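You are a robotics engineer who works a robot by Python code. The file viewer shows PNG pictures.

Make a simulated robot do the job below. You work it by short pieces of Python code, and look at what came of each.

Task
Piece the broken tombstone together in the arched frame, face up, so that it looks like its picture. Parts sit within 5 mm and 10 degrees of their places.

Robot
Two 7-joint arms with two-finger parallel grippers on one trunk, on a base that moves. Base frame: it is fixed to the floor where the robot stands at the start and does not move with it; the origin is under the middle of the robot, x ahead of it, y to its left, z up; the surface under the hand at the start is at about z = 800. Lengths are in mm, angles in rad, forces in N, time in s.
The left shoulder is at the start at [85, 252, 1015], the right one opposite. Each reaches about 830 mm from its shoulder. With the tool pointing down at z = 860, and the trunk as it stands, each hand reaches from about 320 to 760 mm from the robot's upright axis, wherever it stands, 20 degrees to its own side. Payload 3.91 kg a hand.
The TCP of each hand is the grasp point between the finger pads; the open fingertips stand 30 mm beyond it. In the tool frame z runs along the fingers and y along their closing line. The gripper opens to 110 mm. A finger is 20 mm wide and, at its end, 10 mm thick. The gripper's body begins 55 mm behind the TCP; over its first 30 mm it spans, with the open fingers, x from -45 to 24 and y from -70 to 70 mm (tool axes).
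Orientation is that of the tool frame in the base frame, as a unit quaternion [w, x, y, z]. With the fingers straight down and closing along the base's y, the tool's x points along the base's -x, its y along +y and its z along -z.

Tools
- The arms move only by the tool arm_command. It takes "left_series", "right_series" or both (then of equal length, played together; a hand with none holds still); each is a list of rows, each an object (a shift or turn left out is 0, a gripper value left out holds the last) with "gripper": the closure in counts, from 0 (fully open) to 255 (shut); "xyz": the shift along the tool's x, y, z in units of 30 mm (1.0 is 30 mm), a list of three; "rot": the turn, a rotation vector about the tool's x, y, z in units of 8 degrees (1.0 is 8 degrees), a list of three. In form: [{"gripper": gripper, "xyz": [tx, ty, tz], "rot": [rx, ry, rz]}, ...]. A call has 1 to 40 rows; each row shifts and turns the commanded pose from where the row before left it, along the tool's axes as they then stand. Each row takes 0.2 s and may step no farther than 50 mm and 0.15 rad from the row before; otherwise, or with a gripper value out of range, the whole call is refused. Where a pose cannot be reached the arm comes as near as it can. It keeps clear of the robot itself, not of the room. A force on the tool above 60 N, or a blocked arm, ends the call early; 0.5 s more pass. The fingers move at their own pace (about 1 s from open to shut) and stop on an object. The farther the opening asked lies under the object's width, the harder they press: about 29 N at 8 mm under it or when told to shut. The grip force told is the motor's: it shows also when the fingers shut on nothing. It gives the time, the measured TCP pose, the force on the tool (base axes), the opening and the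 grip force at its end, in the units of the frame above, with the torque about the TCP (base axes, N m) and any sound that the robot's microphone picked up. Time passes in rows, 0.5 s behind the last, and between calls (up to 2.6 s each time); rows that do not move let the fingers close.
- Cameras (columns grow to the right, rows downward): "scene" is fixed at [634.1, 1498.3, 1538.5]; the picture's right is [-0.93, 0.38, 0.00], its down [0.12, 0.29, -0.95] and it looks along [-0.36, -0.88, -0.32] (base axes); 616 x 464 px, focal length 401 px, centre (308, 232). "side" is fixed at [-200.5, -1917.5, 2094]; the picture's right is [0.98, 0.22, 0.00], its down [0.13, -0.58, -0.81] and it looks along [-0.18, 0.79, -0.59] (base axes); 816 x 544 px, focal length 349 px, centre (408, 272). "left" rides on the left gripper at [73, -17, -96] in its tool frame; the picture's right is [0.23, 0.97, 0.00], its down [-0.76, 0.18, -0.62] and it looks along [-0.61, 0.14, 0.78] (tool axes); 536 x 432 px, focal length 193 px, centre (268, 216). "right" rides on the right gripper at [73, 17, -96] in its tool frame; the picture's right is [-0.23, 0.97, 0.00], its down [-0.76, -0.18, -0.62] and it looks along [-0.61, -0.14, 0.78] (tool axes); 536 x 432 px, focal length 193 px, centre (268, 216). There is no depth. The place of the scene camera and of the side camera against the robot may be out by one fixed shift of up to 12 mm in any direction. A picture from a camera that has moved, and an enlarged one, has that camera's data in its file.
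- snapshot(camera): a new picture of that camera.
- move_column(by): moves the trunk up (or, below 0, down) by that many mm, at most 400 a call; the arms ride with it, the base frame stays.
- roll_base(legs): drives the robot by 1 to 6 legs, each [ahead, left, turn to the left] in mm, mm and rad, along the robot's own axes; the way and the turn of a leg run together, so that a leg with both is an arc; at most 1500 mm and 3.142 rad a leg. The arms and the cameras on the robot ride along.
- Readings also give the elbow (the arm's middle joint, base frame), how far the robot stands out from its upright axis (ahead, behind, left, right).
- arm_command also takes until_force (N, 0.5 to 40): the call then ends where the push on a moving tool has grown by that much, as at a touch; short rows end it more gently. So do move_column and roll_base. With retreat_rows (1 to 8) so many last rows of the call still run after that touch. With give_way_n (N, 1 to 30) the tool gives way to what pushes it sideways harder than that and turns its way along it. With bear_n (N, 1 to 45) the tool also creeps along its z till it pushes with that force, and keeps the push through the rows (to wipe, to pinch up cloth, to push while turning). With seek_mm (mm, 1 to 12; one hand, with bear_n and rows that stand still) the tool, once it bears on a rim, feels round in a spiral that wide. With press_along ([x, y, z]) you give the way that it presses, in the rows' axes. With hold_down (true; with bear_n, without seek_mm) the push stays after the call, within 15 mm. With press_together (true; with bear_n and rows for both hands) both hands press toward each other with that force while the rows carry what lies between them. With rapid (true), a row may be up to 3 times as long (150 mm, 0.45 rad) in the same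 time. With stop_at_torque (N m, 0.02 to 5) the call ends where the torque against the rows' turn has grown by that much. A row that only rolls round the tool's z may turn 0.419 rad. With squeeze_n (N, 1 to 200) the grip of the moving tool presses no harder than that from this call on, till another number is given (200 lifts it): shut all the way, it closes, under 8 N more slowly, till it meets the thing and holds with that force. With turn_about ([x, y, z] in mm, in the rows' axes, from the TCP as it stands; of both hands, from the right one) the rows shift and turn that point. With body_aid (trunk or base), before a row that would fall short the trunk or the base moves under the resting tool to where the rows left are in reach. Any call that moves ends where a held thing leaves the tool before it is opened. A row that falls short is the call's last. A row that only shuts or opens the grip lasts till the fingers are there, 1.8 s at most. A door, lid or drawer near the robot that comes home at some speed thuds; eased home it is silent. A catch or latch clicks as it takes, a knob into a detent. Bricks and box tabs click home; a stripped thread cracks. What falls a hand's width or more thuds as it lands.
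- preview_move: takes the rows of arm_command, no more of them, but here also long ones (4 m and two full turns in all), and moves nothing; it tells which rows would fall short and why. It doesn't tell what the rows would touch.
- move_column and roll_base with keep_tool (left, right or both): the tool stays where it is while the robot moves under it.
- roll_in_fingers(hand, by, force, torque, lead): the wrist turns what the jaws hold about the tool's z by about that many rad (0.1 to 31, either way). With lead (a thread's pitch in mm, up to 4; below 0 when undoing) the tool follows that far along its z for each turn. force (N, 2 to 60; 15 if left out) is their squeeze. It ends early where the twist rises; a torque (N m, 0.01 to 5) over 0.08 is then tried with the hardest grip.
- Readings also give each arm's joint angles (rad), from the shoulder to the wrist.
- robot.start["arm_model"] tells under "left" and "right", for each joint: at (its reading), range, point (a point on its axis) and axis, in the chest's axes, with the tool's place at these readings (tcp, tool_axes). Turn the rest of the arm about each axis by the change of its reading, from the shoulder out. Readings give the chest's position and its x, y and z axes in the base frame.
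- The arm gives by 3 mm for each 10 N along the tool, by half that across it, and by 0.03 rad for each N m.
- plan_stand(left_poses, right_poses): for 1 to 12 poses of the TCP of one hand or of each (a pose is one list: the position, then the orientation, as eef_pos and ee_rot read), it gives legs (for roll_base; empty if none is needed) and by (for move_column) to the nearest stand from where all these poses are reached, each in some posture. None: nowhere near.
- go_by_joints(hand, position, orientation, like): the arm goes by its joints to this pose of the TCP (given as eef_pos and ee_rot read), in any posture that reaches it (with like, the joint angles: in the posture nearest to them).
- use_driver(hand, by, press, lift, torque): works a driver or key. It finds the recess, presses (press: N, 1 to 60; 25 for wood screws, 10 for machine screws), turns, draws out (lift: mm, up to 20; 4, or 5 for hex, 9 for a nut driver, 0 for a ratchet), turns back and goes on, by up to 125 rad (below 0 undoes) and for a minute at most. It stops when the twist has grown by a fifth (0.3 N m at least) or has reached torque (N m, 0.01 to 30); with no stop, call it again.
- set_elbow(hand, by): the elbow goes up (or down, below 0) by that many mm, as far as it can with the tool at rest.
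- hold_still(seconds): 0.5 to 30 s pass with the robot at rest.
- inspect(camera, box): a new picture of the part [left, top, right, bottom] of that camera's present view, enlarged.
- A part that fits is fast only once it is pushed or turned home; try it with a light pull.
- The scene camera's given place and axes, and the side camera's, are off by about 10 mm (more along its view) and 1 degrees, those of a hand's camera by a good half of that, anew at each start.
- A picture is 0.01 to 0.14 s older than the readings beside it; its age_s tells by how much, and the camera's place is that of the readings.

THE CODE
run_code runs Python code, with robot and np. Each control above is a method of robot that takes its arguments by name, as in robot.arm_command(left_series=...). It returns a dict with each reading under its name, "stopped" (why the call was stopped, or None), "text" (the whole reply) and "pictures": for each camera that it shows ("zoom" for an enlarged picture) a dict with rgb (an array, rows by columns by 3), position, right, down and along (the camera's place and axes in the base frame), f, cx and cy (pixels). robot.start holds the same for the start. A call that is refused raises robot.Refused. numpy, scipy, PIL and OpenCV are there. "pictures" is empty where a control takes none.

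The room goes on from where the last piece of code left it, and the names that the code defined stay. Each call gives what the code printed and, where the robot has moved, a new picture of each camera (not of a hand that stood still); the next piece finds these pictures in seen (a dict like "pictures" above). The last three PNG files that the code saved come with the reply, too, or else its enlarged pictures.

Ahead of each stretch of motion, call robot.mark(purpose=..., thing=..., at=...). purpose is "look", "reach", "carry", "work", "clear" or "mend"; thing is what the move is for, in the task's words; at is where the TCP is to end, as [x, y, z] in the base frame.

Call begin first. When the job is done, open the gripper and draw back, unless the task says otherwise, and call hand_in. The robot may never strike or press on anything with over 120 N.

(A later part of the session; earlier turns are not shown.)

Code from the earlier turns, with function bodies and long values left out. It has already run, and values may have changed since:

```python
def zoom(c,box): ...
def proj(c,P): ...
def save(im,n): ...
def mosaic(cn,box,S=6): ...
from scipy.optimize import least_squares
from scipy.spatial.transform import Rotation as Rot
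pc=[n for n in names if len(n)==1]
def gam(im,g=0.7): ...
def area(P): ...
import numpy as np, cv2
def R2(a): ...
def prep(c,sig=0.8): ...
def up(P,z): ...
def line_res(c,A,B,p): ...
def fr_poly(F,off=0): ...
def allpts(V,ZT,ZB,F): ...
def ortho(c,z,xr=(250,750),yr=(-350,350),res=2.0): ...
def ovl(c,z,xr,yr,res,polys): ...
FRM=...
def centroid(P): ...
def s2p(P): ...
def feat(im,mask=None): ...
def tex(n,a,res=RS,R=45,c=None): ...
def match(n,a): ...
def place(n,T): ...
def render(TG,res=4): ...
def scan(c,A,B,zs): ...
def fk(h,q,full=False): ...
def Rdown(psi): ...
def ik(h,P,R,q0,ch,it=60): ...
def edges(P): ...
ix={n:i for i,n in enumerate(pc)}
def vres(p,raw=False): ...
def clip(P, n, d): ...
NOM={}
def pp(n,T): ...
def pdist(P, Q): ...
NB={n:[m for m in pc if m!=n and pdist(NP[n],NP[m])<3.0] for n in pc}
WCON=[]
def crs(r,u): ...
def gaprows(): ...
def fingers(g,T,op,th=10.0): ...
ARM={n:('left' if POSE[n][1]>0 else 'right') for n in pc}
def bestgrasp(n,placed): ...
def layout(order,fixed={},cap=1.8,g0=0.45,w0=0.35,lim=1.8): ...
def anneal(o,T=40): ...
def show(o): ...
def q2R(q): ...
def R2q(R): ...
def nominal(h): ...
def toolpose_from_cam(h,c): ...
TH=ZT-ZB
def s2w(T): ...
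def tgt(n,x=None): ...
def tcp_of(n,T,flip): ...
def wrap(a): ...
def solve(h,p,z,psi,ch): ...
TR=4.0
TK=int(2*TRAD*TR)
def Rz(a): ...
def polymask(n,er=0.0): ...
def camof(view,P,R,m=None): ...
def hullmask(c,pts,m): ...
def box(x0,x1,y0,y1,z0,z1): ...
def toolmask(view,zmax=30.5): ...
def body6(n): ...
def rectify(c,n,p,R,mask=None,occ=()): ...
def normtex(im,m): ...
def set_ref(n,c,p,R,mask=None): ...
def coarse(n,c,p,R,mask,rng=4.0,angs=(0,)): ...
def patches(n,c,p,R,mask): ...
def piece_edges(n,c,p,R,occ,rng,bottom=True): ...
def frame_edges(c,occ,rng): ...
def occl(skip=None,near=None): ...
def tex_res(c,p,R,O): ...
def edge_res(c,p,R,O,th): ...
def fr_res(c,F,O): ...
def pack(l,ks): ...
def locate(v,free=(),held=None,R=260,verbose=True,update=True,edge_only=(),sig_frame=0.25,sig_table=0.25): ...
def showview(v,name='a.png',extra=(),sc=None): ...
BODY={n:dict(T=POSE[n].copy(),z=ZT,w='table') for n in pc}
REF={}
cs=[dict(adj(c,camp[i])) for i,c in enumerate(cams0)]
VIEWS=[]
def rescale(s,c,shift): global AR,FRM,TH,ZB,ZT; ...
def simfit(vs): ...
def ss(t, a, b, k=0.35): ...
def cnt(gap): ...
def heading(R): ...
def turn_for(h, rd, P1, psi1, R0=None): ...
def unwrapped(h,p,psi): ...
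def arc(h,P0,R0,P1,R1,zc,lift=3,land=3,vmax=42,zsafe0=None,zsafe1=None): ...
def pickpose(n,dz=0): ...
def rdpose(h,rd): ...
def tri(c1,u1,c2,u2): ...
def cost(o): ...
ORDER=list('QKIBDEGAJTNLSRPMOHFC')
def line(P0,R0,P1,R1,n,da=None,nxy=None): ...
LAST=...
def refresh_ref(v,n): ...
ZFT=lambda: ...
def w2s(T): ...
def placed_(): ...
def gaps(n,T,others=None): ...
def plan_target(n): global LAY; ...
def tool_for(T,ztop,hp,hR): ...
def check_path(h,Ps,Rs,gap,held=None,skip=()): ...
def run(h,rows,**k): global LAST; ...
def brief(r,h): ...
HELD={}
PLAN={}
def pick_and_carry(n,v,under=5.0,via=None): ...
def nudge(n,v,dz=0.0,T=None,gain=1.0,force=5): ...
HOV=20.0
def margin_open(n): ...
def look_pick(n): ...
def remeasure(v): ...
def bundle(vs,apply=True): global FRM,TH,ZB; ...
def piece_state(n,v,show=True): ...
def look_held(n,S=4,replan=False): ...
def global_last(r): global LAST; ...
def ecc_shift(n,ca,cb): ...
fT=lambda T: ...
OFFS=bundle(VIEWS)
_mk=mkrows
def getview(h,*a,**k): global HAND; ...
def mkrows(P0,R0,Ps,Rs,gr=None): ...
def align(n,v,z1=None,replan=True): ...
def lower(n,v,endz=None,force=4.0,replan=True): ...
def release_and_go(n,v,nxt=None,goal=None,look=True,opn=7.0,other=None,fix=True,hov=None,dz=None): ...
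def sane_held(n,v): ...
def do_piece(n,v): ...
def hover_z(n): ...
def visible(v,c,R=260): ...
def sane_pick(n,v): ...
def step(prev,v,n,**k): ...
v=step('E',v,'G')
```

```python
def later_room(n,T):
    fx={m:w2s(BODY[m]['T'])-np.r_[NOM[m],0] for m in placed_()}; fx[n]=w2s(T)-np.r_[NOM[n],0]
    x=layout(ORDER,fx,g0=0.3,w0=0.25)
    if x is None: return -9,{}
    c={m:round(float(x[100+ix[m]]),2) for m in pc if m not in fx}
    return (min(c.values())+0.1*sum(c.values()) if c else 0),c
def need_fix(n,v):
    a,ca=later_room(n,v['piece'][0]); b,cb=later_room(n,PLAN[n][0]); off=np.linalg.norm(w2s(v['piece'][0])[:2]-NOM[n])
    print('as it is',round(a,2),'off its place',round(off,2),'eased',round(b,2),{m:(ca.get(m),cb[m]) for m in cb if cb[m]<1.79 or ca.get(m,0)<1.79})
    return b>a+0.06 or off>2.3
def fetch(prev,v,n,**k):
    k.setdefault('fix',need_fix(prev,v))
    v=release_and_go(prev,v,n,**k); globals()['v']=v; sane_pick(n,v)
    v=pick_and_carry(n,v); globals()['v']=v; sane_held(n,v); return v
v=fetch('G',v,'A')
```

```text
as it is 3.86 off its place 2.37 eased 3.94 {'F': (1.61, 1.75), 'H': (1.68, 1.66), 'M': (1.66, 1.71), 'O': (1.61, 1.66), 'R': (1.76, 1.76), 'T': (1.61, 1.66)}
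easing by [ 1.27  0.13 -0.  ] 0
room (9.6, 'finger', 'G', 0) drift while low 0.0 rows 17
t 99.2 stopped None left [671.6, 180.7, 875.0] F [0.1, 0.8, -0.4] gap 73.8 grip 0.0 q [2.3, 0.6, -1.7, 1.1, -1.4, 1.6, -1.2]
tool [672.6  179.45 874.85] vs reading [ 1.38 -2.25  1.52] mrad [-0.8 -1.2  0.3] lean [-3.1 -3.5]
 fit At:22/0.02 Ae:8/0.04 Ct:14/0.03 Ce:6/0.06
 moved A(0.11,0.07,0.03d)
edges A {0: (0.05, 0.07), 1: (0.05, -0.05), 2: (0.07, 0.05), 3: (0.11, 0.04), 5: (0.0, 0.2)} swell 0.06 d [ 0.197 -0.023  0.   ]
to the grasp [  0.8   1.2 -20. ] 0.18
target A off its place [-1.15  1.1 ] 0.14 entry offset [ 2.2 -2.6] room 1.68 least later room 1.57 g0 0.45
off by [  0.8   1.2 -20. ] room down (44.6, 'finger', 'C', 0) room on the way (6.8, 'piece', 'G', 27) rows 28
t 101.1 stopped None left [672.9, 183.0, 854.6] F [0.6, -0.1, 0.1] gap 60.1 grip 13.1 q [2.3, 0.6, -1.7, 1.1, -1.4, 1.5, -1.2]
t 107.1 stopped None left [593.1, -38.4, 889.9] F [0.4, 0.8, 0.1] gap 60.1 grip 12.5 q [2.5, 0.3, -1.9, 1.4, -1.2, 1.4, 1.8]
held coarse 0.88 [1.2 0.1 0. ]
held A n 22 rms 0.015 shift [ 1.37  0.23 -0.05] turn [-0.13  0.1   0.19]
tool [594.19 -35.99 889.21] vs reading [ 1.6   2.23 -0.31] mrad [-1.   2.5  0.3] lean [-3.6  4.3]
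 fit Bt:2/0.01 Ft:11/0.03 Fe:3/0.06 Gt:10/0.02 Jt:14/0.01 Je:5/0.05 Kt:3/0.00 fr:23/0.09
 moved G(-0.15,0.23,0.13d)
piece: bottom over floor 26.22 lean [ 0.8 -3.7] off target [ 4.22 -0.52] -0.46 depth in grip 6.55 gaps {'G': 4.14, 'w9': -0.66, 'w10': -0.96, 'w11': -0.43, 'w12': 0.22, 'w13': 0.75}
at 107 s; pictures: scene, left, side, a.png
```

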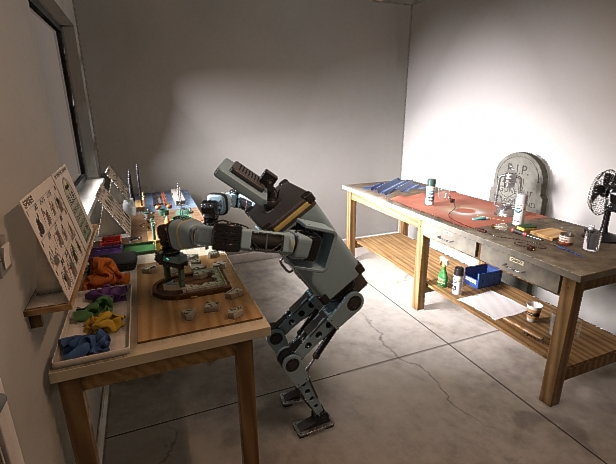

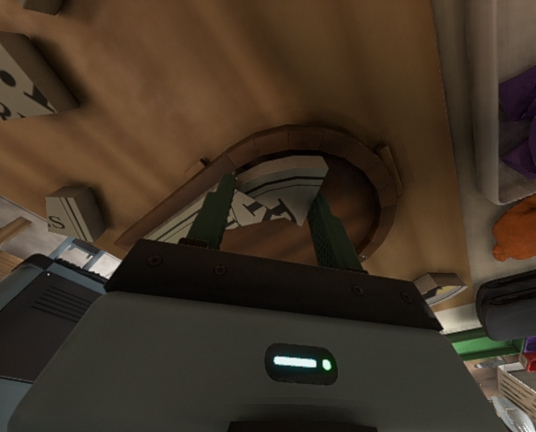

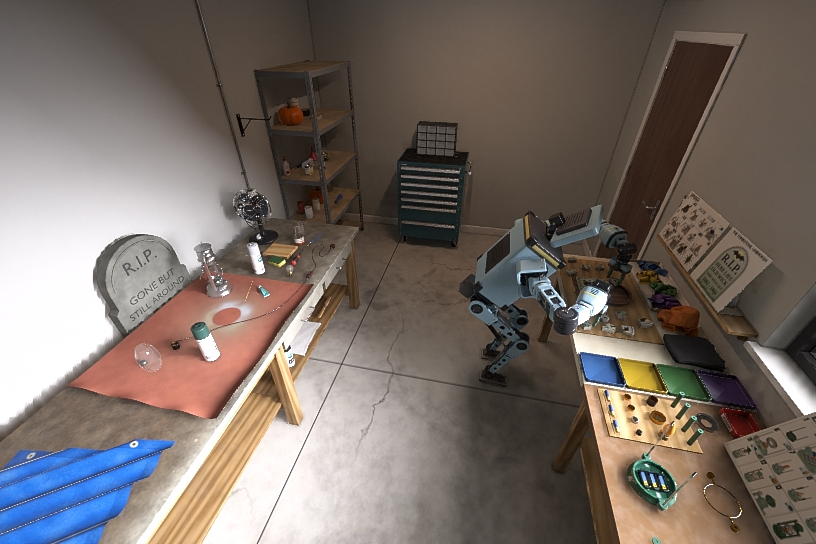

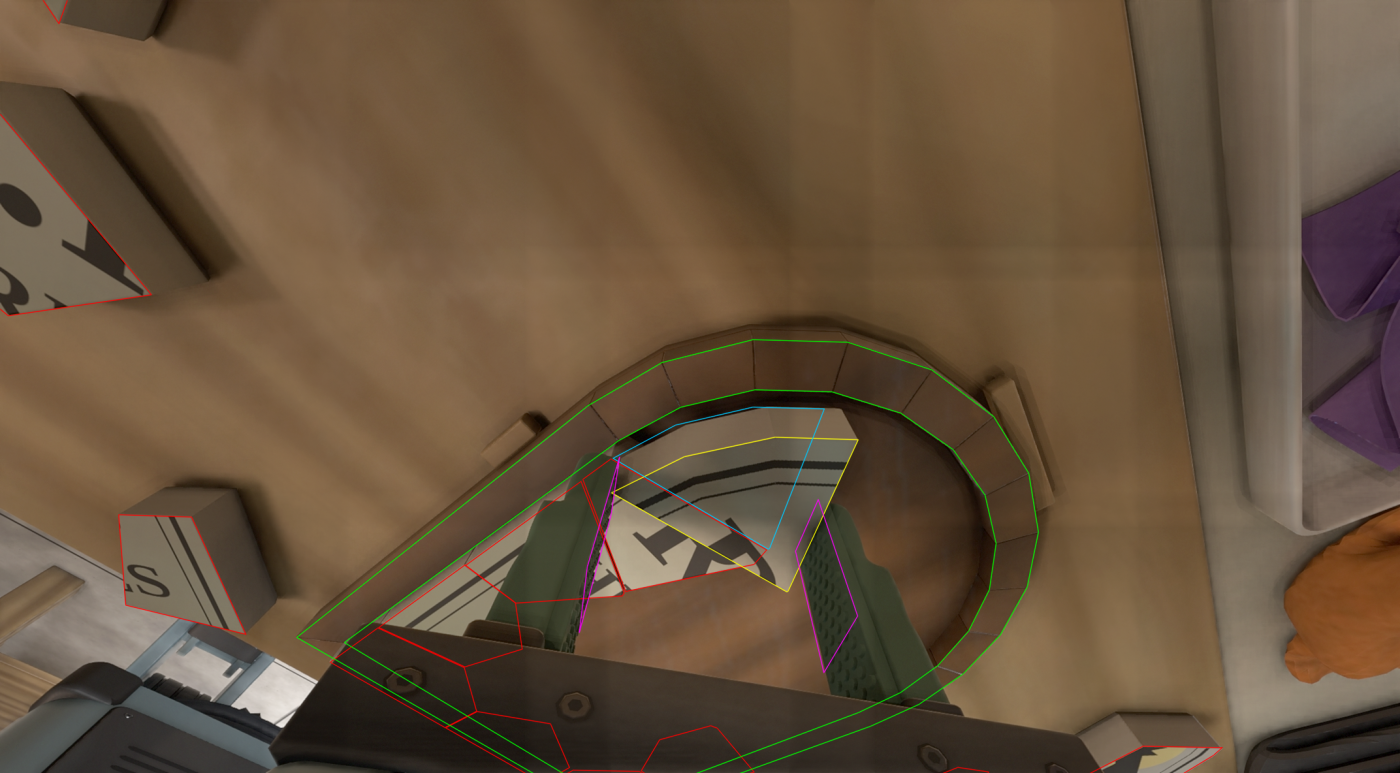

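```python
def lower(n,v,endz=None,force=4.0,replan=True):
    """heights are of the piece's underside over the frame floor"""
    if replan: PLAN[n]=plan_target(n)
    h=ARM[n]; _,hp,hR=v['held']; T,d=PLAN[n]
    z0=v['piece'][1]-TH-FRM[7]; rim=FRM[6]-FRM[7]; nb=any(BODY[m]['w']=='frame' for m in NB[n]); wall=any(w[0]==n for w in WCON)
    Pf,Rf=tool_for(T,ZFT(),hp,hR)
    F=[np.array([(10,sg*v['gap']/2,30),(-10,sg*v['gap']/2,30),(-10,sg*(v['gap']/2+14),30),(10,sg*(v['gap']/2+14),30)])@Rf.T+Pf for sg in(1,-1)]
    low=min(q[:,2].min() for q in F); F=[q[:,:2] if area(q[:,:2])>0 else q[::-1,:2] for q in F]
    under=[m for m in placed_() if min(pdist(q+s_*d,pp(m,BODY[m]['T'])) for q in F for s_ in(0,0.5,1))<1.0]
    if endz is None: endz=ZFT()-low+1.7 if under else 0.6
    print('fingers over',under,'end height',round(endz,2),'fingers over the rim',round(low+endz-FRM[6],2))
    assert low+endz-FRM[6]>0.5
    top=TH if nb else rim
    zs=[z0-min(2.0,(z0-top-2)/2),top+2.0,top+0.3,top-1.5] if z0>top+2.5 else [z0-0.5,top-1.3] if z0>top else [z0-1]
    z=zs[-1]
    while z-endz>1e-6:
        st=4.0
        if wall and nb and rim-1<z<rim+6: st=min(4.0,max(2.2,z-rim-1.2))
        st=min(st,max(1.0,(z-endz)*0.6)); z=max(endz,z-st)
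        if z-endz<0.4: z=endz
        zs.append(z)
    zs=np.array(zs); part=1.0
    if not under: s0=min(rim-0.8,z0); s1=2.2
    elif wall: s0=endz+1; s1=endz; part=0.0
    else: s0=min(top-3,z0); s1=endz+1.0; part=0.8
    k=np.clip((s0-zs)/(s0-s1),0,1); k=part*k*k*(3-2*k); Ps=[];Rs=[]
    for z,kk in zip(zs,k):
        P,R=tool_for(T+np.r_[d*(1-kk),0],ZFT()+z,hp,hR); Ps.append(P); Rs.append(R)
    print('heights',zs.round(1),'slide',k.round(2))
    robot.mark(purpose='carry',thing='tombstone piece to its place in the arched frame',at=[float(x) for x in Ps[-1]])
    r=run(h,mkrows(v['P'],v['R'],Ps,Rs),until_force=force)
    v2=look_held(n); v2['endz']=endz; v2['stopped']=r['stopped']; print('asked',(Ps[-1]-v['P']).round(2),'error',(v2['P']-Ps[-1]).round(2)); return v2
v=lower('A',v)
```

```text
target A off its place [-1.27  1.12] 0.18 entry offset [ 2.2 -2.6] room 1.68 least later room 1.57 g0 0.45
fingers over ['B', 'G'] end height 8.34 fingers over the rim 13.91
heights [24.7 23.2 21.5 19.7 15.7 11.7  9.7  8.3] slide [0. 0. 0. 0. 0. 0. 0. 0.]
t 109.0 stopped None left [589.5, -37.6, 871.8] F [-0.3, 0.2, 0.7] gap 60.1 grip 12.0 q [2.5, 0.3, -1.9, 1.4, -1.3, 1.4, 1.8]
held coarse 0.89 [0. 0. 0.]
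held A n 22 rms 0.014 shift [ 0.04 -0.   -0.06] turn [0.03 0.03 0.03]
tool [591.61 -37.46 871.69] vs reading [1.65 1.52 1.14] mrad [-0.5  3.1 -0.2] lean [-4.1  4.2]
 fit Bt:2/0.00 Ft:4/0.01 Fe:3/0.03 Gt:12/0.01 Jt:14/0.01 Je:6/0.06 fr:20/0.07
 moved 
piece: bottom over floor 8.76 lean [ 1.4 -4.4] off target [ 1.79 -1.89] -0.03 depth in grip 6.62 gaps {'G': 1.47, 'w9': 2.01, 'w10': 1.55, 'w11': 1.82, 'w12': 2.06, 'w13': 2.31}
asked [ -2.13  -2.02 -17.9 ] error [-0.46  0.55  0.39]
at 109 s; pictures: scene, left, side, a.png
```

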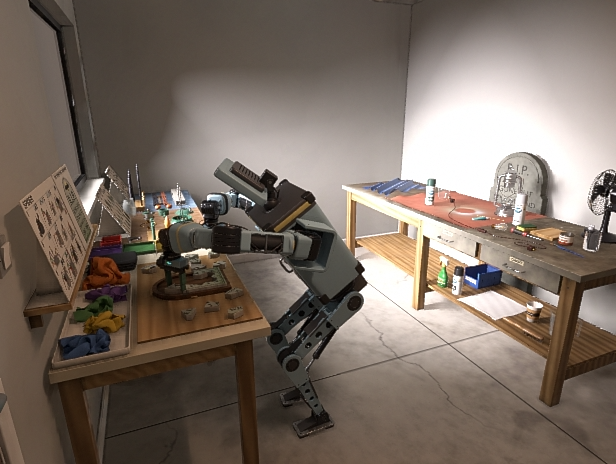

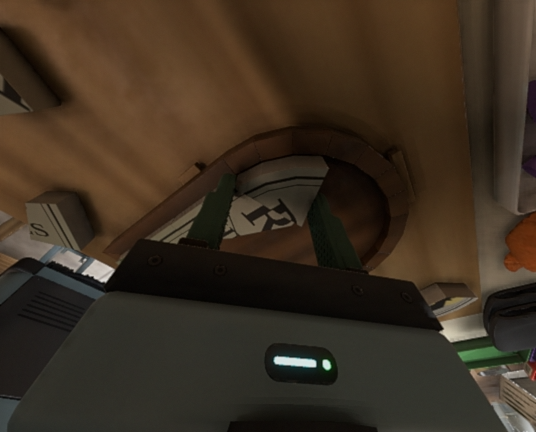

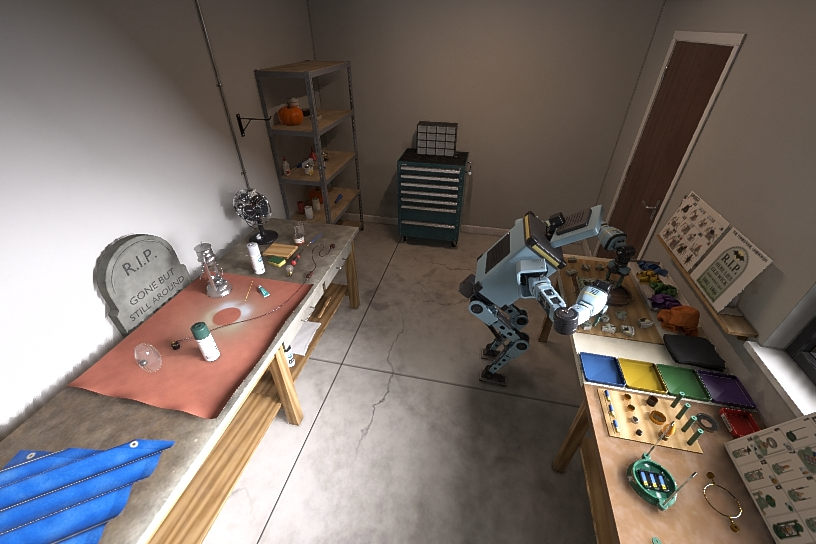

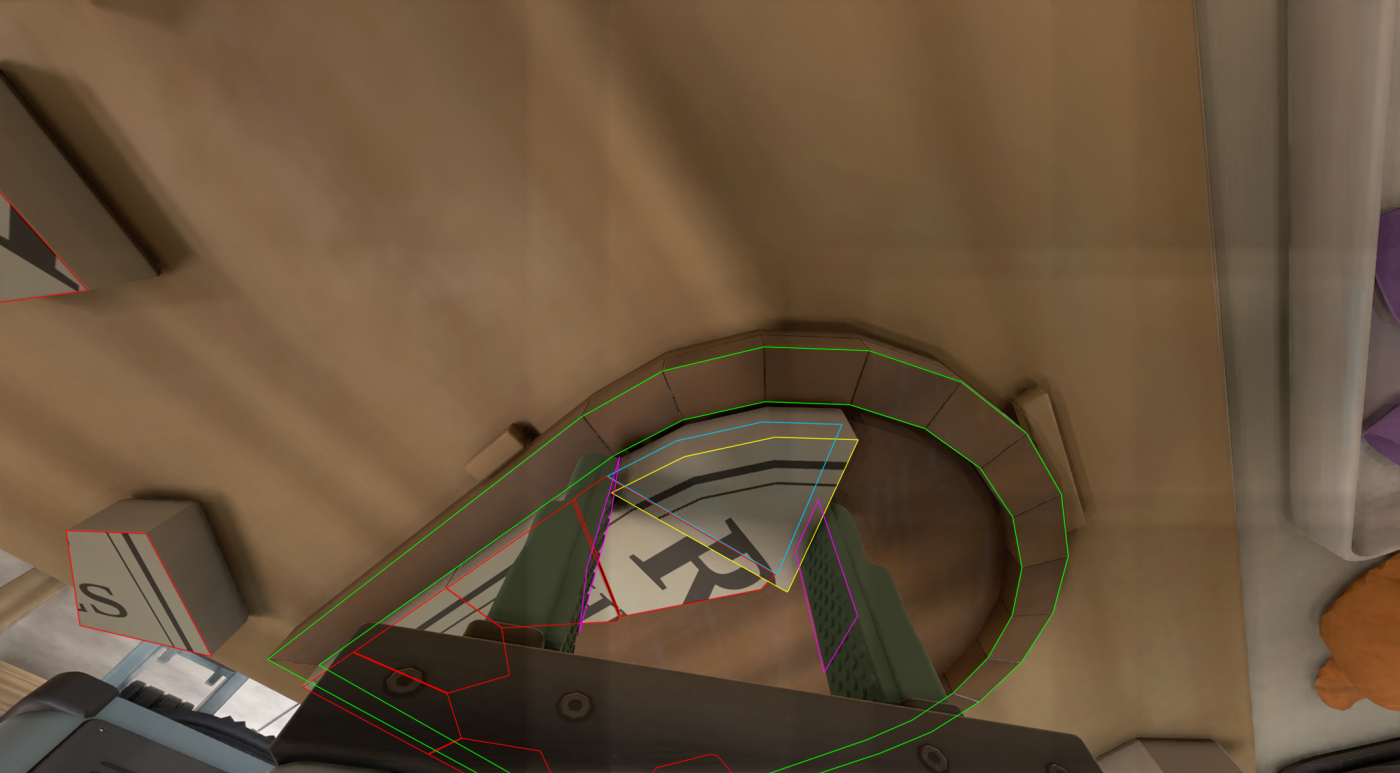

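```python
def release_and_go(n,v,nxt=None,goal=None,look=True,opn=7.0,other=None,fix=True,hov=None,dz=None):
    h=ARM[n]; P0,R0=v['P'],v['R']; T=v['piece'][0].copy(); w=v['gap']; _,hp,hR=v['held']
    e=PLAN[n][0]-T; e[2]=wrap(e[2]); pre=[]; Ps,Rs=P0,R0; zb=v['piece'][1]-TH-FRM[7]; drop=v['endz']>2
    if dz is None: dz=min(0,(v['endz']-0.9 if drop else 0.4)-zb)
    if not(fix and (np.linalg.norm(e[:2])>0.35 or abs(e[2])>0.008)): e=e*0
    if dz>(-1.3 if not any(w_[0]==n for w_ in WCON) or not drop else -0.5) and not e.any(): dz=0
    if e.any() or dz:
        assert np.linalg.norm(e[:2])<4.5 and dz>-3
        p=P0+R0@hp
        for k in((0.45,1,1) if np.linalg.norm(e[:2])>1.5 else (1,1)):
            Rs=Rz(e[2]*k)@R0; Ps=p+[e[0]*k,e[1]*k,dz]-Rs@hp; pre.append((Ps,Rs))
        T=T+e; print('easing by',e.round(2),round(dz,2))
    if goal is None: P1,R1=pickpose(nxt,HOV if hov is None else hov)
    else: P1,R1=goal
    old=dict(BODY[n]); BODY[n]=dict(T=T.copy(),z=ZFT(),w='frame')
    Pb,Rb=arc(h,Ps,Rs,P1,R1,max(897,P1[2]),lift=2,land=2); gap2=margin_open(nxt) if nxt else 80
    kk=next(i for i,p in enumerate(Pb) if p[2]-30>ZFT()+6)
    c=check_path(h,Pb[kk:],Rb[kk:],max(gap2,w+opn)); ex=max([np.linalg.norm(p[:2]-Ps[:2]) for p in Pb[:kk]]+[0])
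    print('room',c,'drift while low',round(ex,2),'rows',len(Pb)); 
    rows=mkrows(P0,R0,[a for a,_ in pre]+[Ps]+Pb,[b for _,b in pre]+[Rs]+Rb,[None]*len(pre)+[cnt(w+opn)]+[None]*(kk+1)+[cnt(gap2)]*(len(Pb)-kk-1))
    if drop: rows.insert(len(pre)+1,dict(xyz=[0,0,0]))
    ser={h+'_series':rows}
    if other:
        h2=ARM[other]; Pa,Ra=rdpose(h2,LAST); Pc,Rc=pickpose(other,HOV); Pc=Pc-Rc@OFFS[int(h2=='right'),:3]; a0,_=unwrapped(h2,Pa,heading(Ra)); a1,_=unwrapped(h2,Pc,heading(Rc))
        m=int(max(7,np.ceil(abs(a1-a0)/0.09),np.ceil(np.linalg.norm(Pc-Pa)/28))); Q,RR=line(Pa,Ra,Pc,Rc,m,da=a1-a0,nxy=m-2); k0=len(rows)-m; assert k0>=len(pre)+4
        ser[h2+'_series']=[dict(xyz=[0,0,0])]*k0+_mk(Pa,Ra,Q,RR,[cnt(margin_open(other))]*m)
    pv=robot.preview_move(**ser)['text']
    if c[0]<5 or ex>1.0 or not pv.startswith('every row'): BODY[n]=old; raise RuntimeError(pv)
    if nxt and goal is None: robot.mark(purpose='reach',thing='next tombstone piece (letting go of the last)',at=[float(x) for x in P1])
    else: robot.mark(purpose='clear',thing='tombstone piece in the frame',at=[float(x) for x in P1])
    global_last(robot.arm_command(**ser)); r=LAST; brief(r,h); HELD.pop(h,None); FRESH.add(n)
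    if r['stopped']: raise RuntimeError('stopped')
    if other: brief(r,ARM[other]); return look_pick(other)
    if look and goal is None: return look_pick(nxt)
FRESH=set()
def seat_check(v,n):
    # free height and tilt of a seated piece
    O=v['OT'][n]; c=camof(v,v['P'],v['R']); T=v['T'][n]
    o=least_squares(lambda q: np.r_[tex_res(c,np.r_[T[:2],ZFT()]+q[:3],Rot.from_rotvec(q[3:]).as_matrix()@Rz(T[2]),O)/0.04,q[3:5]/0.05],np.zeros(6),loss='soft_l1',x_scale=[1,1,1,.02,.02,.02])
    return f"{n}: dz {o.x[2]:.2f} tilt {np.degrees(np.linalg.norm(o.x[3:5])):.1f} marks {len(O['x'])}"
def look_held(n,S=4,replan=False):
    h=ARM[n]; v=getview(h,LAST,S=S); c=camof(v,v['P'],v['R'])
    before={m:BODY[m]['T'].copy() for m in FRESH}
    locate(v,held=HELD[h],R=230,free=list(FRESH)); VIEWS.append(v); HELD[h]=v['held']
    for m in list(FRESH):
        if m in v['OT'] and len(v['OT'][m]['x'])>=8: FRESH.discard(m); print(' seated',seat_check(v,m))
        else: BODY[m]['T']=before[m]
    if replan: PLAN[n]=plan_target(n)
    piece_state(n,v); showview(v,extra=[up(pp(n,PLAN[n][0]),ZFT())]); return v
v=fetch('A',v,'J',fix=True)
```

```text
as it is 2.83 off its place 0.94 eased 3.77 {'H': (1.66, 1.66), 'M': (1.75, 1.74), 'O': (0.88, 1.66), 'P': (0.99, 1.8), 'R': (1.8, 1.76), 'T': (1.58, 1.66)}
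easing by [-1.79  1.89  0.  ] -1.33
room (13.9, 'finger', 'A', 0) drift while low 0.0 rows 18
t 114.0 stopped None left [387.7, 40.2, 874.4] F [0.5, -0.4, 0.2] gap 77.1 grip 0.2 q [2.5, 0.7, -1.8, 2.4, -1.4, 1.4, 0.9]
tool [388.45  40.83 873.65] vs reading [ 2.51 -1.18 -0.71] mrad [ 2.6 -0.5 -0. ] lean [ 7.2 -3.3]
 fit Ft:17/0.02 Fe:5/0.05 Ht:9/0.03 He:5/0.08 It:15/0.02 Jt:21/0.01 Je:5/0.08 Kt:10/0.01 Qt:34/0.01 fr:7/0.01
 moved F(0.05,-0.25,-0.02d) J(0.04,-0.25,0.02d) K(-0.46,-0.20,0.07d)
edges J {0: (0.03, 0.04), 1: (0.01, 0.02), 2: (0.03, 0.07), 3: (0.12, -0.02)} swell 0.04 d [ 0.098  0.073 -0.001]
to the grasp [ -0.6   2.2 -18.8] -0.27
target J off its place [-0.45 -0.93] -0.0 entry offset [2.1 2.2] room 2.22 least later room 1.51 g0 0.45
off by [ -0.6   2.2 -18.8] room down (9.4, 'finger', 'frame', 2) room on the way (6.8, 'piece', 'E', 13) rows 14
t 115.9 stopped None left [385.2, 43.5, 854.0] F [0.1, 0.4, 0.6] gap 63.5 grip 13.0 q [2.5, 0.7, -1.8, 2.4, -1.4, 1.4, 0.9]
t 119.2 stopped None left [540.0, -191.7, 890.1] F [0.4, 0.3, -0.1] gap 63.5 grip 13.0 q [2.4, -0.1, -1.7, 1.2, -1.3, 1.5, -0.1]
held coarse 0.95 [0.1 0.5 0. ]
held J n 20 rms 0.013 shift [ 0.66  0.34 -0.6 ] turn [-0.01 -0.17  0.3 ]
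tool [ 540.9  -192.04  890.59] vs reading [ 0.67 -0.78 -0.04] mrad [ 1.4 -0.1 -2. ] lean [-4.9  2.4]
 fit Dt:24/0.02 Et:8/0.01 Mt:5/0.04 Me:2/0.10 Nt:26/0.00 Ne:9/0.04 Ot:15/0.02 Oe:6/0.12 fr:24/0.11
 moved D(0.16,0.20,-0.03d) E(-0.05,0.25,-0.05d)
piece: bottom over floor 28.22 lean [ 5.6 -5.2] off target [1.65 1.72] -0.36 depth in grip 7.1 gaps {'E': 1.87, 'w0': 1.88, 'w1': 1.71}
at 119 s; pictures: scene, left, side, a.png
```

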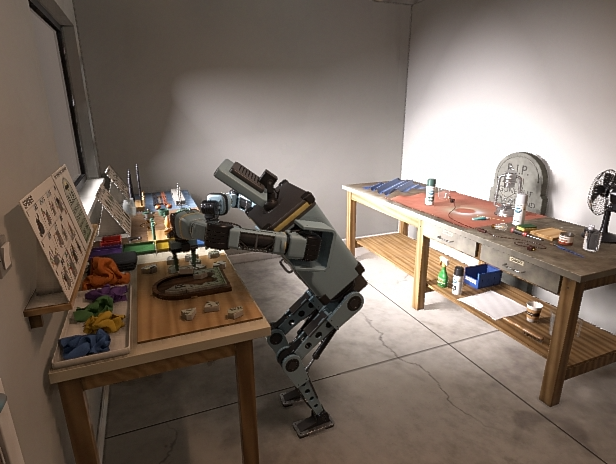

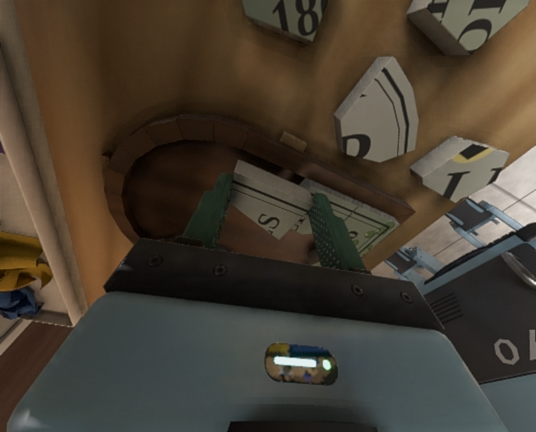

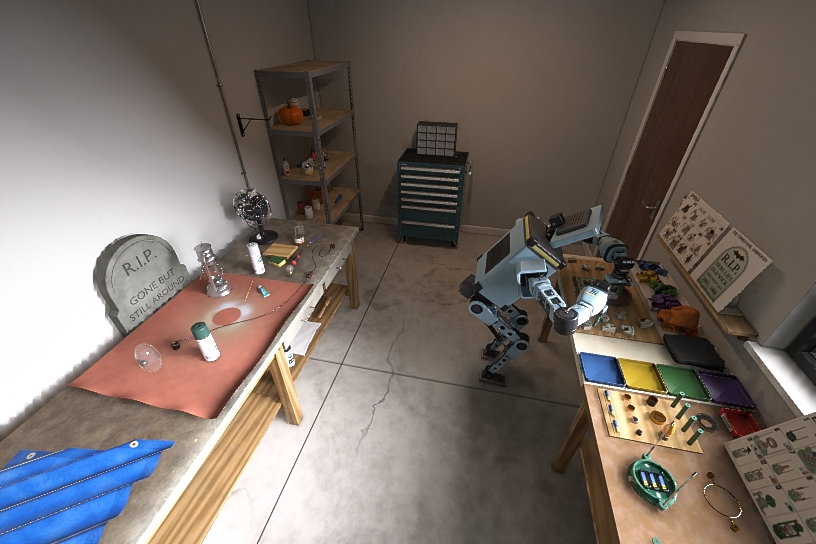

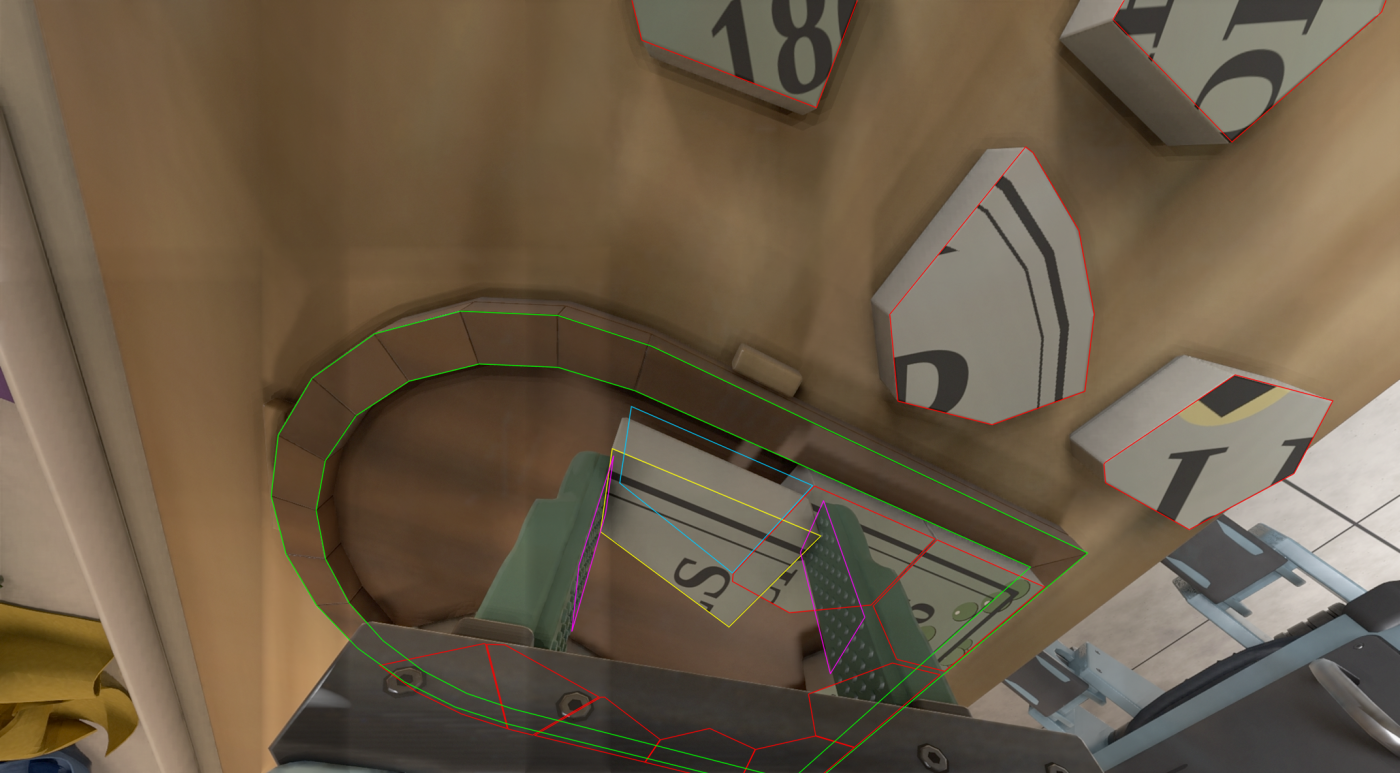

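```python
v=lower('J',v)
z=zoom('scene',[140,258,243,312]); save(gam(z['rgb']),'b.png')
```

```text
target J off its place [-0.51 -0.93] -0.0 entry offset [2.1 2.2] room 2.22 least later room 1.4 g0 0.45
fingers over ['E'] end height 8.8 fingers over the rim 13.91
heights [26.2 23.2 21.5 19.7 15.7 11.7 10.   8.8] slide [0. 0. 0. 0. 0. 0. 0. 0.]
t 121.1 stopped None left [539.0, -190.9, 872.6] F [0.3, -0.4, 0.0] gap 63.5 grip 13.8 q [2.4, -0.1, -1.7, 1.3, -1.4, 1.5, -0.0]
held coarse 0.98 [0. 0. 0.]
held J n 20 rms 0.007 shift [ 0.12 -0.02 -0.18] turn [0.05 0.12 0.03]
tool [ 539.66 -191.32  871.77] vs reading [ 0.97 -1.3  -0.15] mrad [ 0.8 -0.6 -0.7] lean [ 3.1 -2.2]
 fit Dt:23/0.01 Et:7/0.01 Nt:26/0.00 Ne:9/0.04 Ot:15/0.03 Oe:8/0.07 fr:21/0.10
 moved E(-0.30,0.11,-0.02d)
piece: bottom over floor 9.53 lean [-3.6  1.4] off target [0.6  2.21] 0.16 depth in grip 7.28 gaps {'E': 0.68, 'w0': 2.53, 'w1': 2.66}
asked [  0.32   0.66 -19.36] error [-1.57  0.07  0.54]
at 121 s; pictures: scene, left, side, a.png, b.png
```

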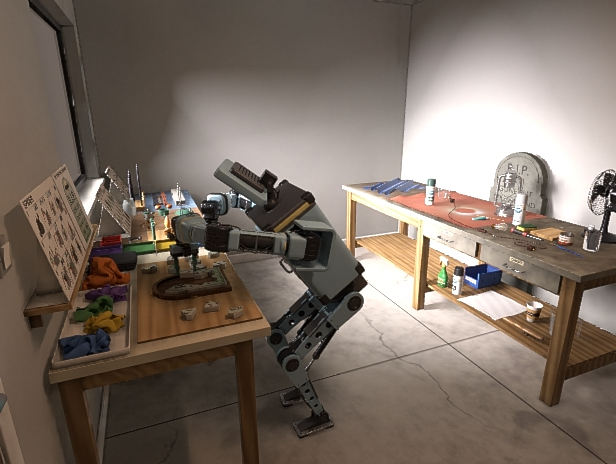

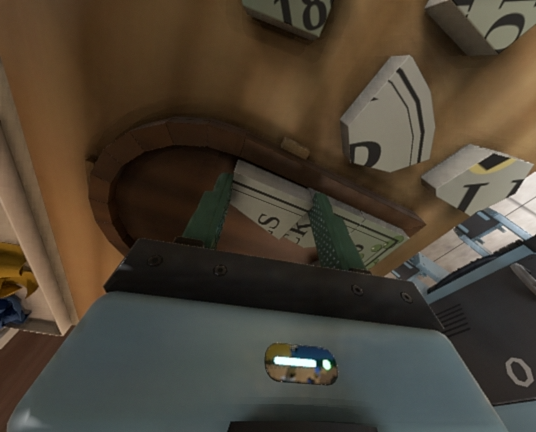

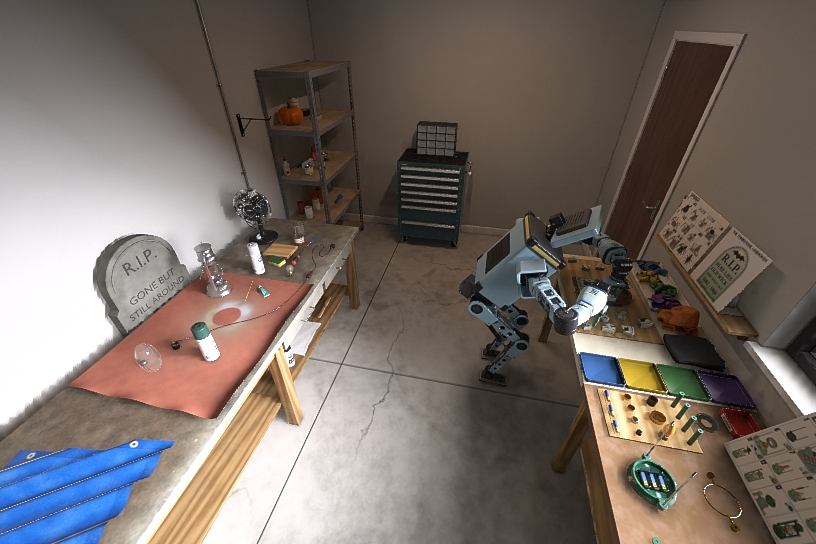

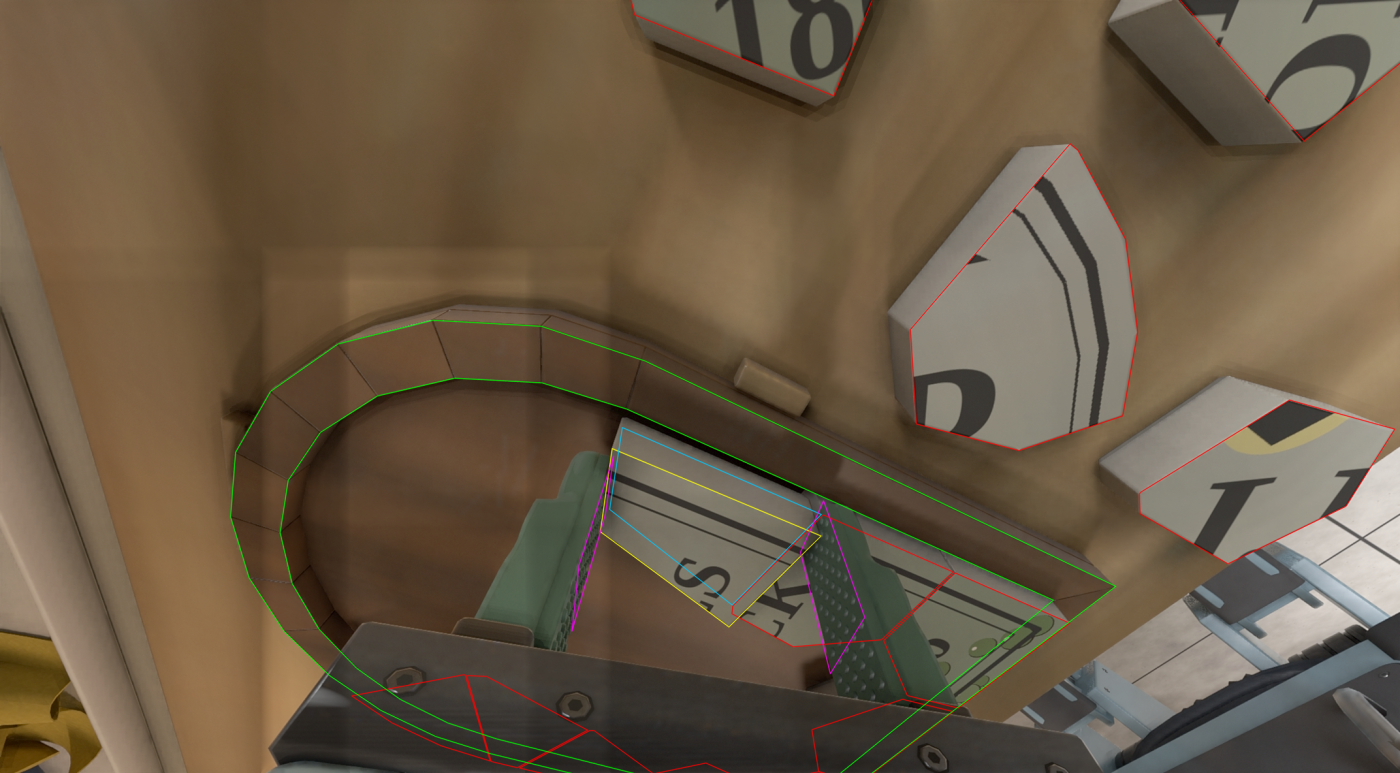

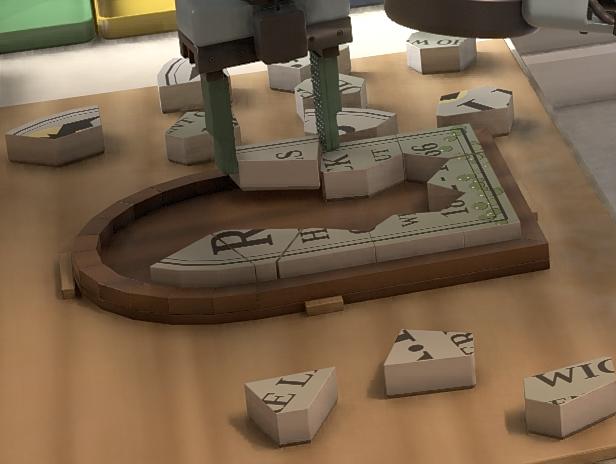

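```python
def look_pick(n):
    h=ARM[n]; v=getview(h,LAST,S=5); locate(v,free=[n],R=230,update=False); BODY[n]['T']=v['T'][n].copy(); VIEWS.append(v); refresh_ref(v,n); 
    Pg,Rg=pickpose(n); print('to the grasp',(Pg-v['P']).round(1),np.degrees(wrap(heading(Rg)-heading(v['R']))).round(2)); return v
release_and_go('J',v,'H',look=False)
v=look_pick('T'); sane_pick('T',v)
v=pick_and_carry('T',v); sane_held('T',v)
```

```text
easing by [-0.6  -2.21 -0.  ] -1.63
room (13.9, 'finger', 'E', 0) drift while low 0.0 rows 19
t 126.3 stopped None left [409.1, 213.5, 873.1] F [-0.1, 0.7, -0.2] gap 66.8 grip 0.0 q [2.4, 1.3, -1.7, 2.3, -1.4, 1.6, -0.7]
tool [ 385.66 -426.95  875.48] vs reading [1.03 0.3  0.47] mrad [ 0.2 -1.6  0.4] lean [-0.  -0.2]
 fit Ot:4/0.04 Oe:4/0.12 St:13/0.02 Se:4/0.06 Tt:20/0.02 Te:8/0.05
 moved T(-0.07,0.09,-0.00d)
edges T {0: (0.04, 0.04), 1: (-0.07, -0.19), 2: (0.05, 0.03), 3: (-0.04, -0.17), 4: (-0.01, 0.07), 5: (-0.11, -0.01)} swell -0.02 d [-0.118 -0.015 -0.   ]
to the grasp [  1.8  -1.  -20.6] 0.51
target T off its place [-0.37  0.85] 0.09 entry offset [ 3.  -1.8] room 1.56 least later room 1.4 g0 0.45
off by [  1.8  -1.  -20.6] room down (33.4, 'finger', 'S', 2) room on the way (6.8, 'piece', 'I', 15) rows 16
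t 128.2 stopped None right [386.9, -427.8, 855.2] F [1.4, -0.2, -0.6] gap 51.4 grip 14.2 q [2.4, 1.4, -1.7, 2.4, -1.5, 1.6, 0.1]
t 131.6 stopped None right [453.2, -81.6, 890.2] F [-0.8, 0.7, -0.9] gap 51.4 grip 14.3 q [2.5, 0.2, -1.7, 1.8, -1.3, 1.4, 1.8]
held coarse 0.68 [-0.7  0.2  0. ]
held T n 20 rms 0.046 shift [-0.08  0.23 -0.77] turn [-0.02  0.01  0.49]
tool [454.88 -80.78 890.21] vs reading [ 0.97 -0.39  0.72] mrad [-1.9 -1.1  1.7] lean [-1.3 -1.2]
 fit Bt:23/0.01 Dt:39/0.02 Et:32/0.01 Ft:17/0.03 Fe:5/0.08 Gt:16/0.01 It:8/0.01 Kt:9/0.01 Ot:11/0.01 Oe:8/0.07 Qt:9/0.01 fr:13/0.05
 moved B(-0.21,-0.23,-0.20d) E(1.47,-0.10,-0.05d) G(0.15,-1.22,-0.40d) O(0.22,-0.36,0.09d)
piece: bottom over floor 27.99 lean [1.1 1.5] off target [ 1.69 -0.57] -0.28 depth in grip 7.27 gaps {'I': 1.27, 'K': 0.62, 'Q': 2.59}
at 132 s; pictures: scene, right, left, side, a.png
```

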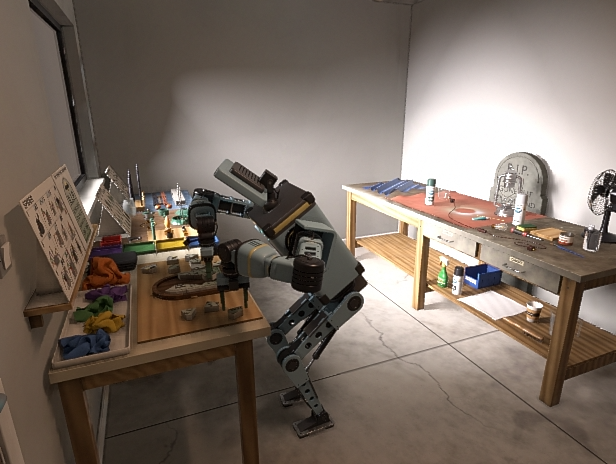

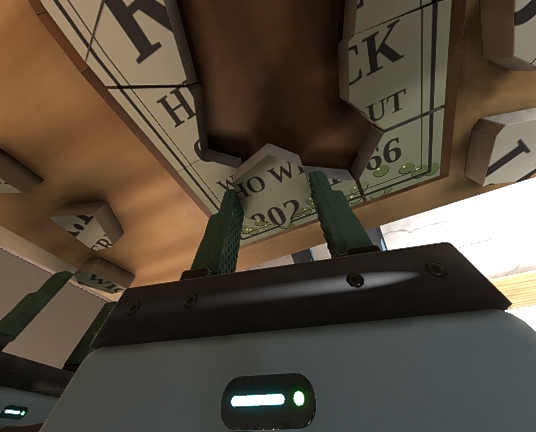

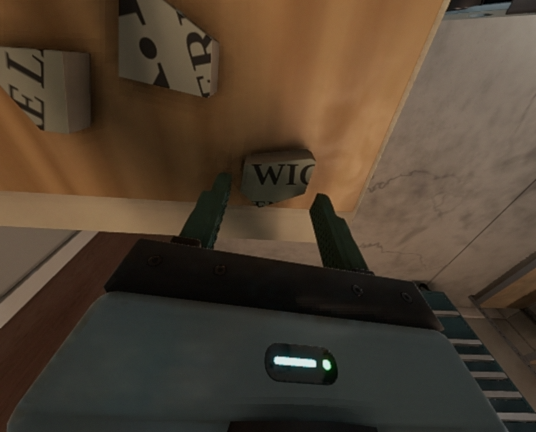

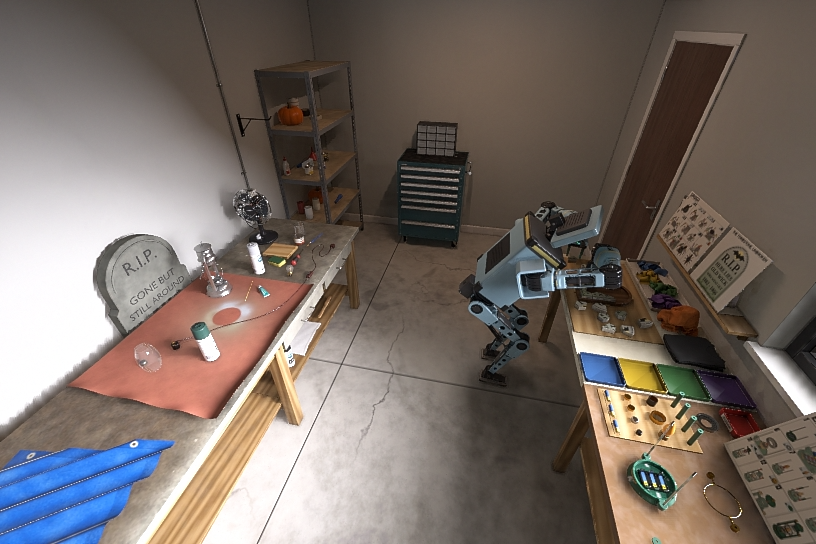

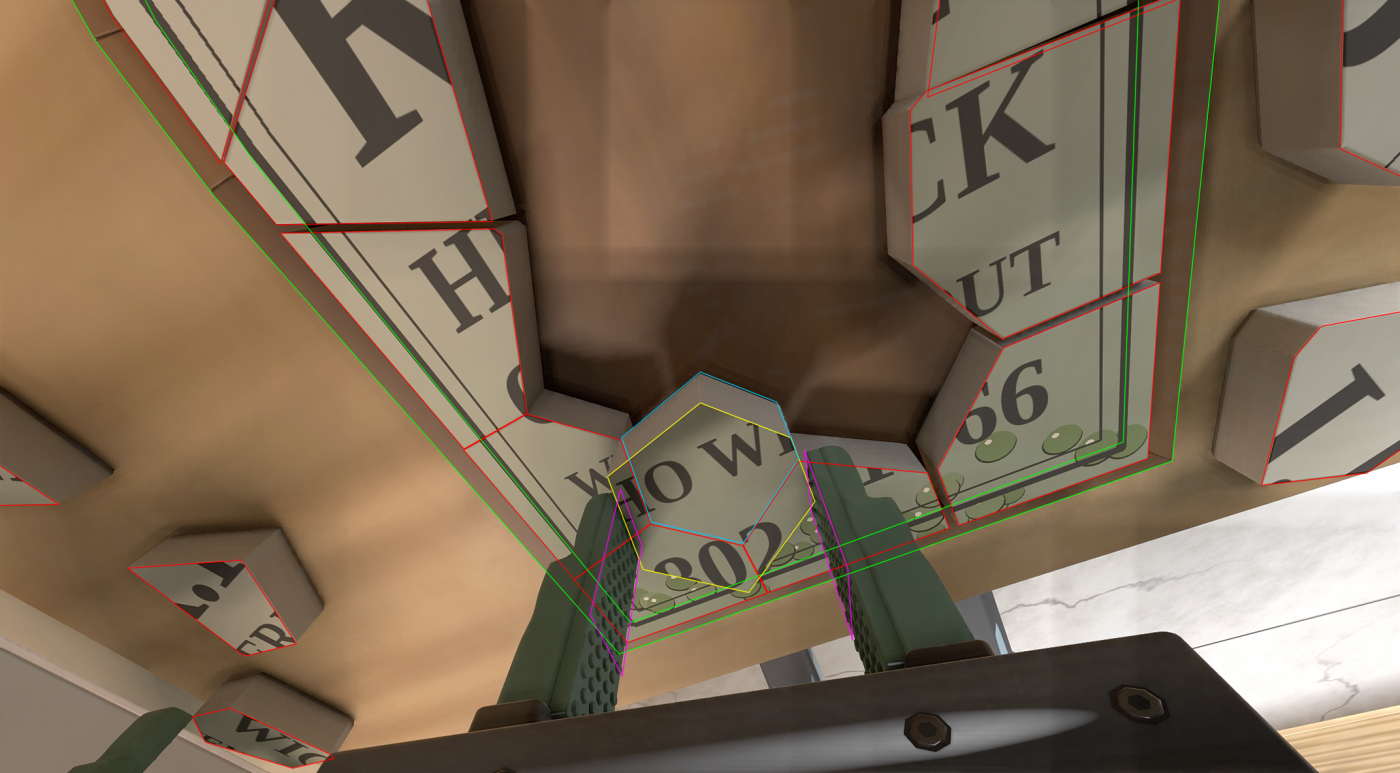

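```python
FIX={'scene':dict(cs[3]),'side':dict(cs[2])}
for k in FIX: FIX[k]['position']=FIX[k]['position']+[-1.3,-0.1,0]
FBOX={'scene':[125,240,275,350],'side':[555,248,665,345]}
def fixed_view(cn,free=None,show='b.png'):
    m=mosaic(cn,FBOX[cn]); c={k:FIX[cn][k] for k in('position','right','down','along','f','cx','cy')}; c['rgb']=m['rgb']; prep(c); out={}
    for n in pc:
        if BODY[n]['w']=='hand': continue
        p,R=body6(n); r=coarse(n,c,p,R,None,4.0,np.radians([-3,-1.5,0,1.5,3]))
        if not r or r[0]<0.6: continue
        p,R=r[1:]; ok=True
        for it in range(3):
            im,_=rectify(c,n,p,R); m_=polymask(n,0.7); t=normtex(im,m_); W=np.eye(2,3,dtype=np.float32)
            try: cc,W=cv2.findTransformECC(cv2.GaussianBlur(REF[n]['t'],(0,0),1.5),t,W,cv2.MOTION_EUCLIDEAN,(3,60,1e-5),polymask(n,2.5).astype(np.uint8),3)
            except Exception: ok=False; break
            c0=np.array([TK/2-.5]*2); d=W[:,:2]@c0+W[:,2]-c0; p=p+R@np.array([-d[1],-d[0],0])/TR; R=R@Rz(-np.arctan2(W[1,0],W[0,0]))
        if ok: out[n]=(cc,np.r_[p[:2],heading(R)])
    print(cn,' '.join(f"{n}{'' if BODY[n]['w']=='frame' else '(t)'}[{cc:.2f}: {e[0]:.1f},{e[1]:.1f},{np.degrees(wrap(e[2])):.1f}d]" for n,(cc,T) in out.items() for e in [T-BODY[n]['T']]))
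    im=ovl(c,ZFT(),(380,690),(-230,10),3,[(up(pp(n,BODY[n]['T']),ZFT()),(255,0,0)) for n in placed_()]); return out,im
o1,i1=fixed_view('scene'); o2,i2=fixed_view('side'); save(np.hstack([i1,i2]),'b.png')
```

```text
scene A[0.93: 0.6,-0.1,0.7d] B[0.93: -0.0,0.3,-0.1d] C(t)[0.98: -0.1,-0.0,0.1d] E[0.90: -0.0,-0.1,0.2d] F(t)[0.99: -0.1,-0.1,0.1d] G[0.97: -0.0,0.2,-0.2d] H(t)[0.99: -0.2,-0.2,-0.0d] J[0.95: 1.8,1.1,1.8d] K[0.82: -0.3,0.2,-0.1d] L(t)[0.96: 0.4,-0.3,0.1d] M(t)[0.96: 0.2,-0.3,0.0d] N(t)[0.93: -0.0,-0.4,-0.3d] P(t)[0.98: 0.3,-0.3,-0.0d] R(t)[0.95: 0.3,-0.4,0.0d] S(t)[0.96: 0.4,-0.4,-0.0d]
side D[0.92: -0.4,-0.2,0.1d] E[0.95: -0.3,-0.2,0.0d] H(t)[0.97: -0.0,0.0,-0.2d] J[0.97: 1.5,1.0,1.7d] L(t)[0.99: 0.1,-0.1,0.1d] M(t)[0.99: -0.0,-0.1,-0.0d] N(t)[0.98: -0.1,-0.2,-0.1d] O(t)[0.99: -0.1,-0.2,-0.0d] P(t)[0.99: -0.0,-0.2,-0.1d] R(t)[0.99: -0.1,-0.2,-0.0d] S(t)[0.99: -0.1,-0.2,-0.0d]
at 132 s; pictures: b.png
```

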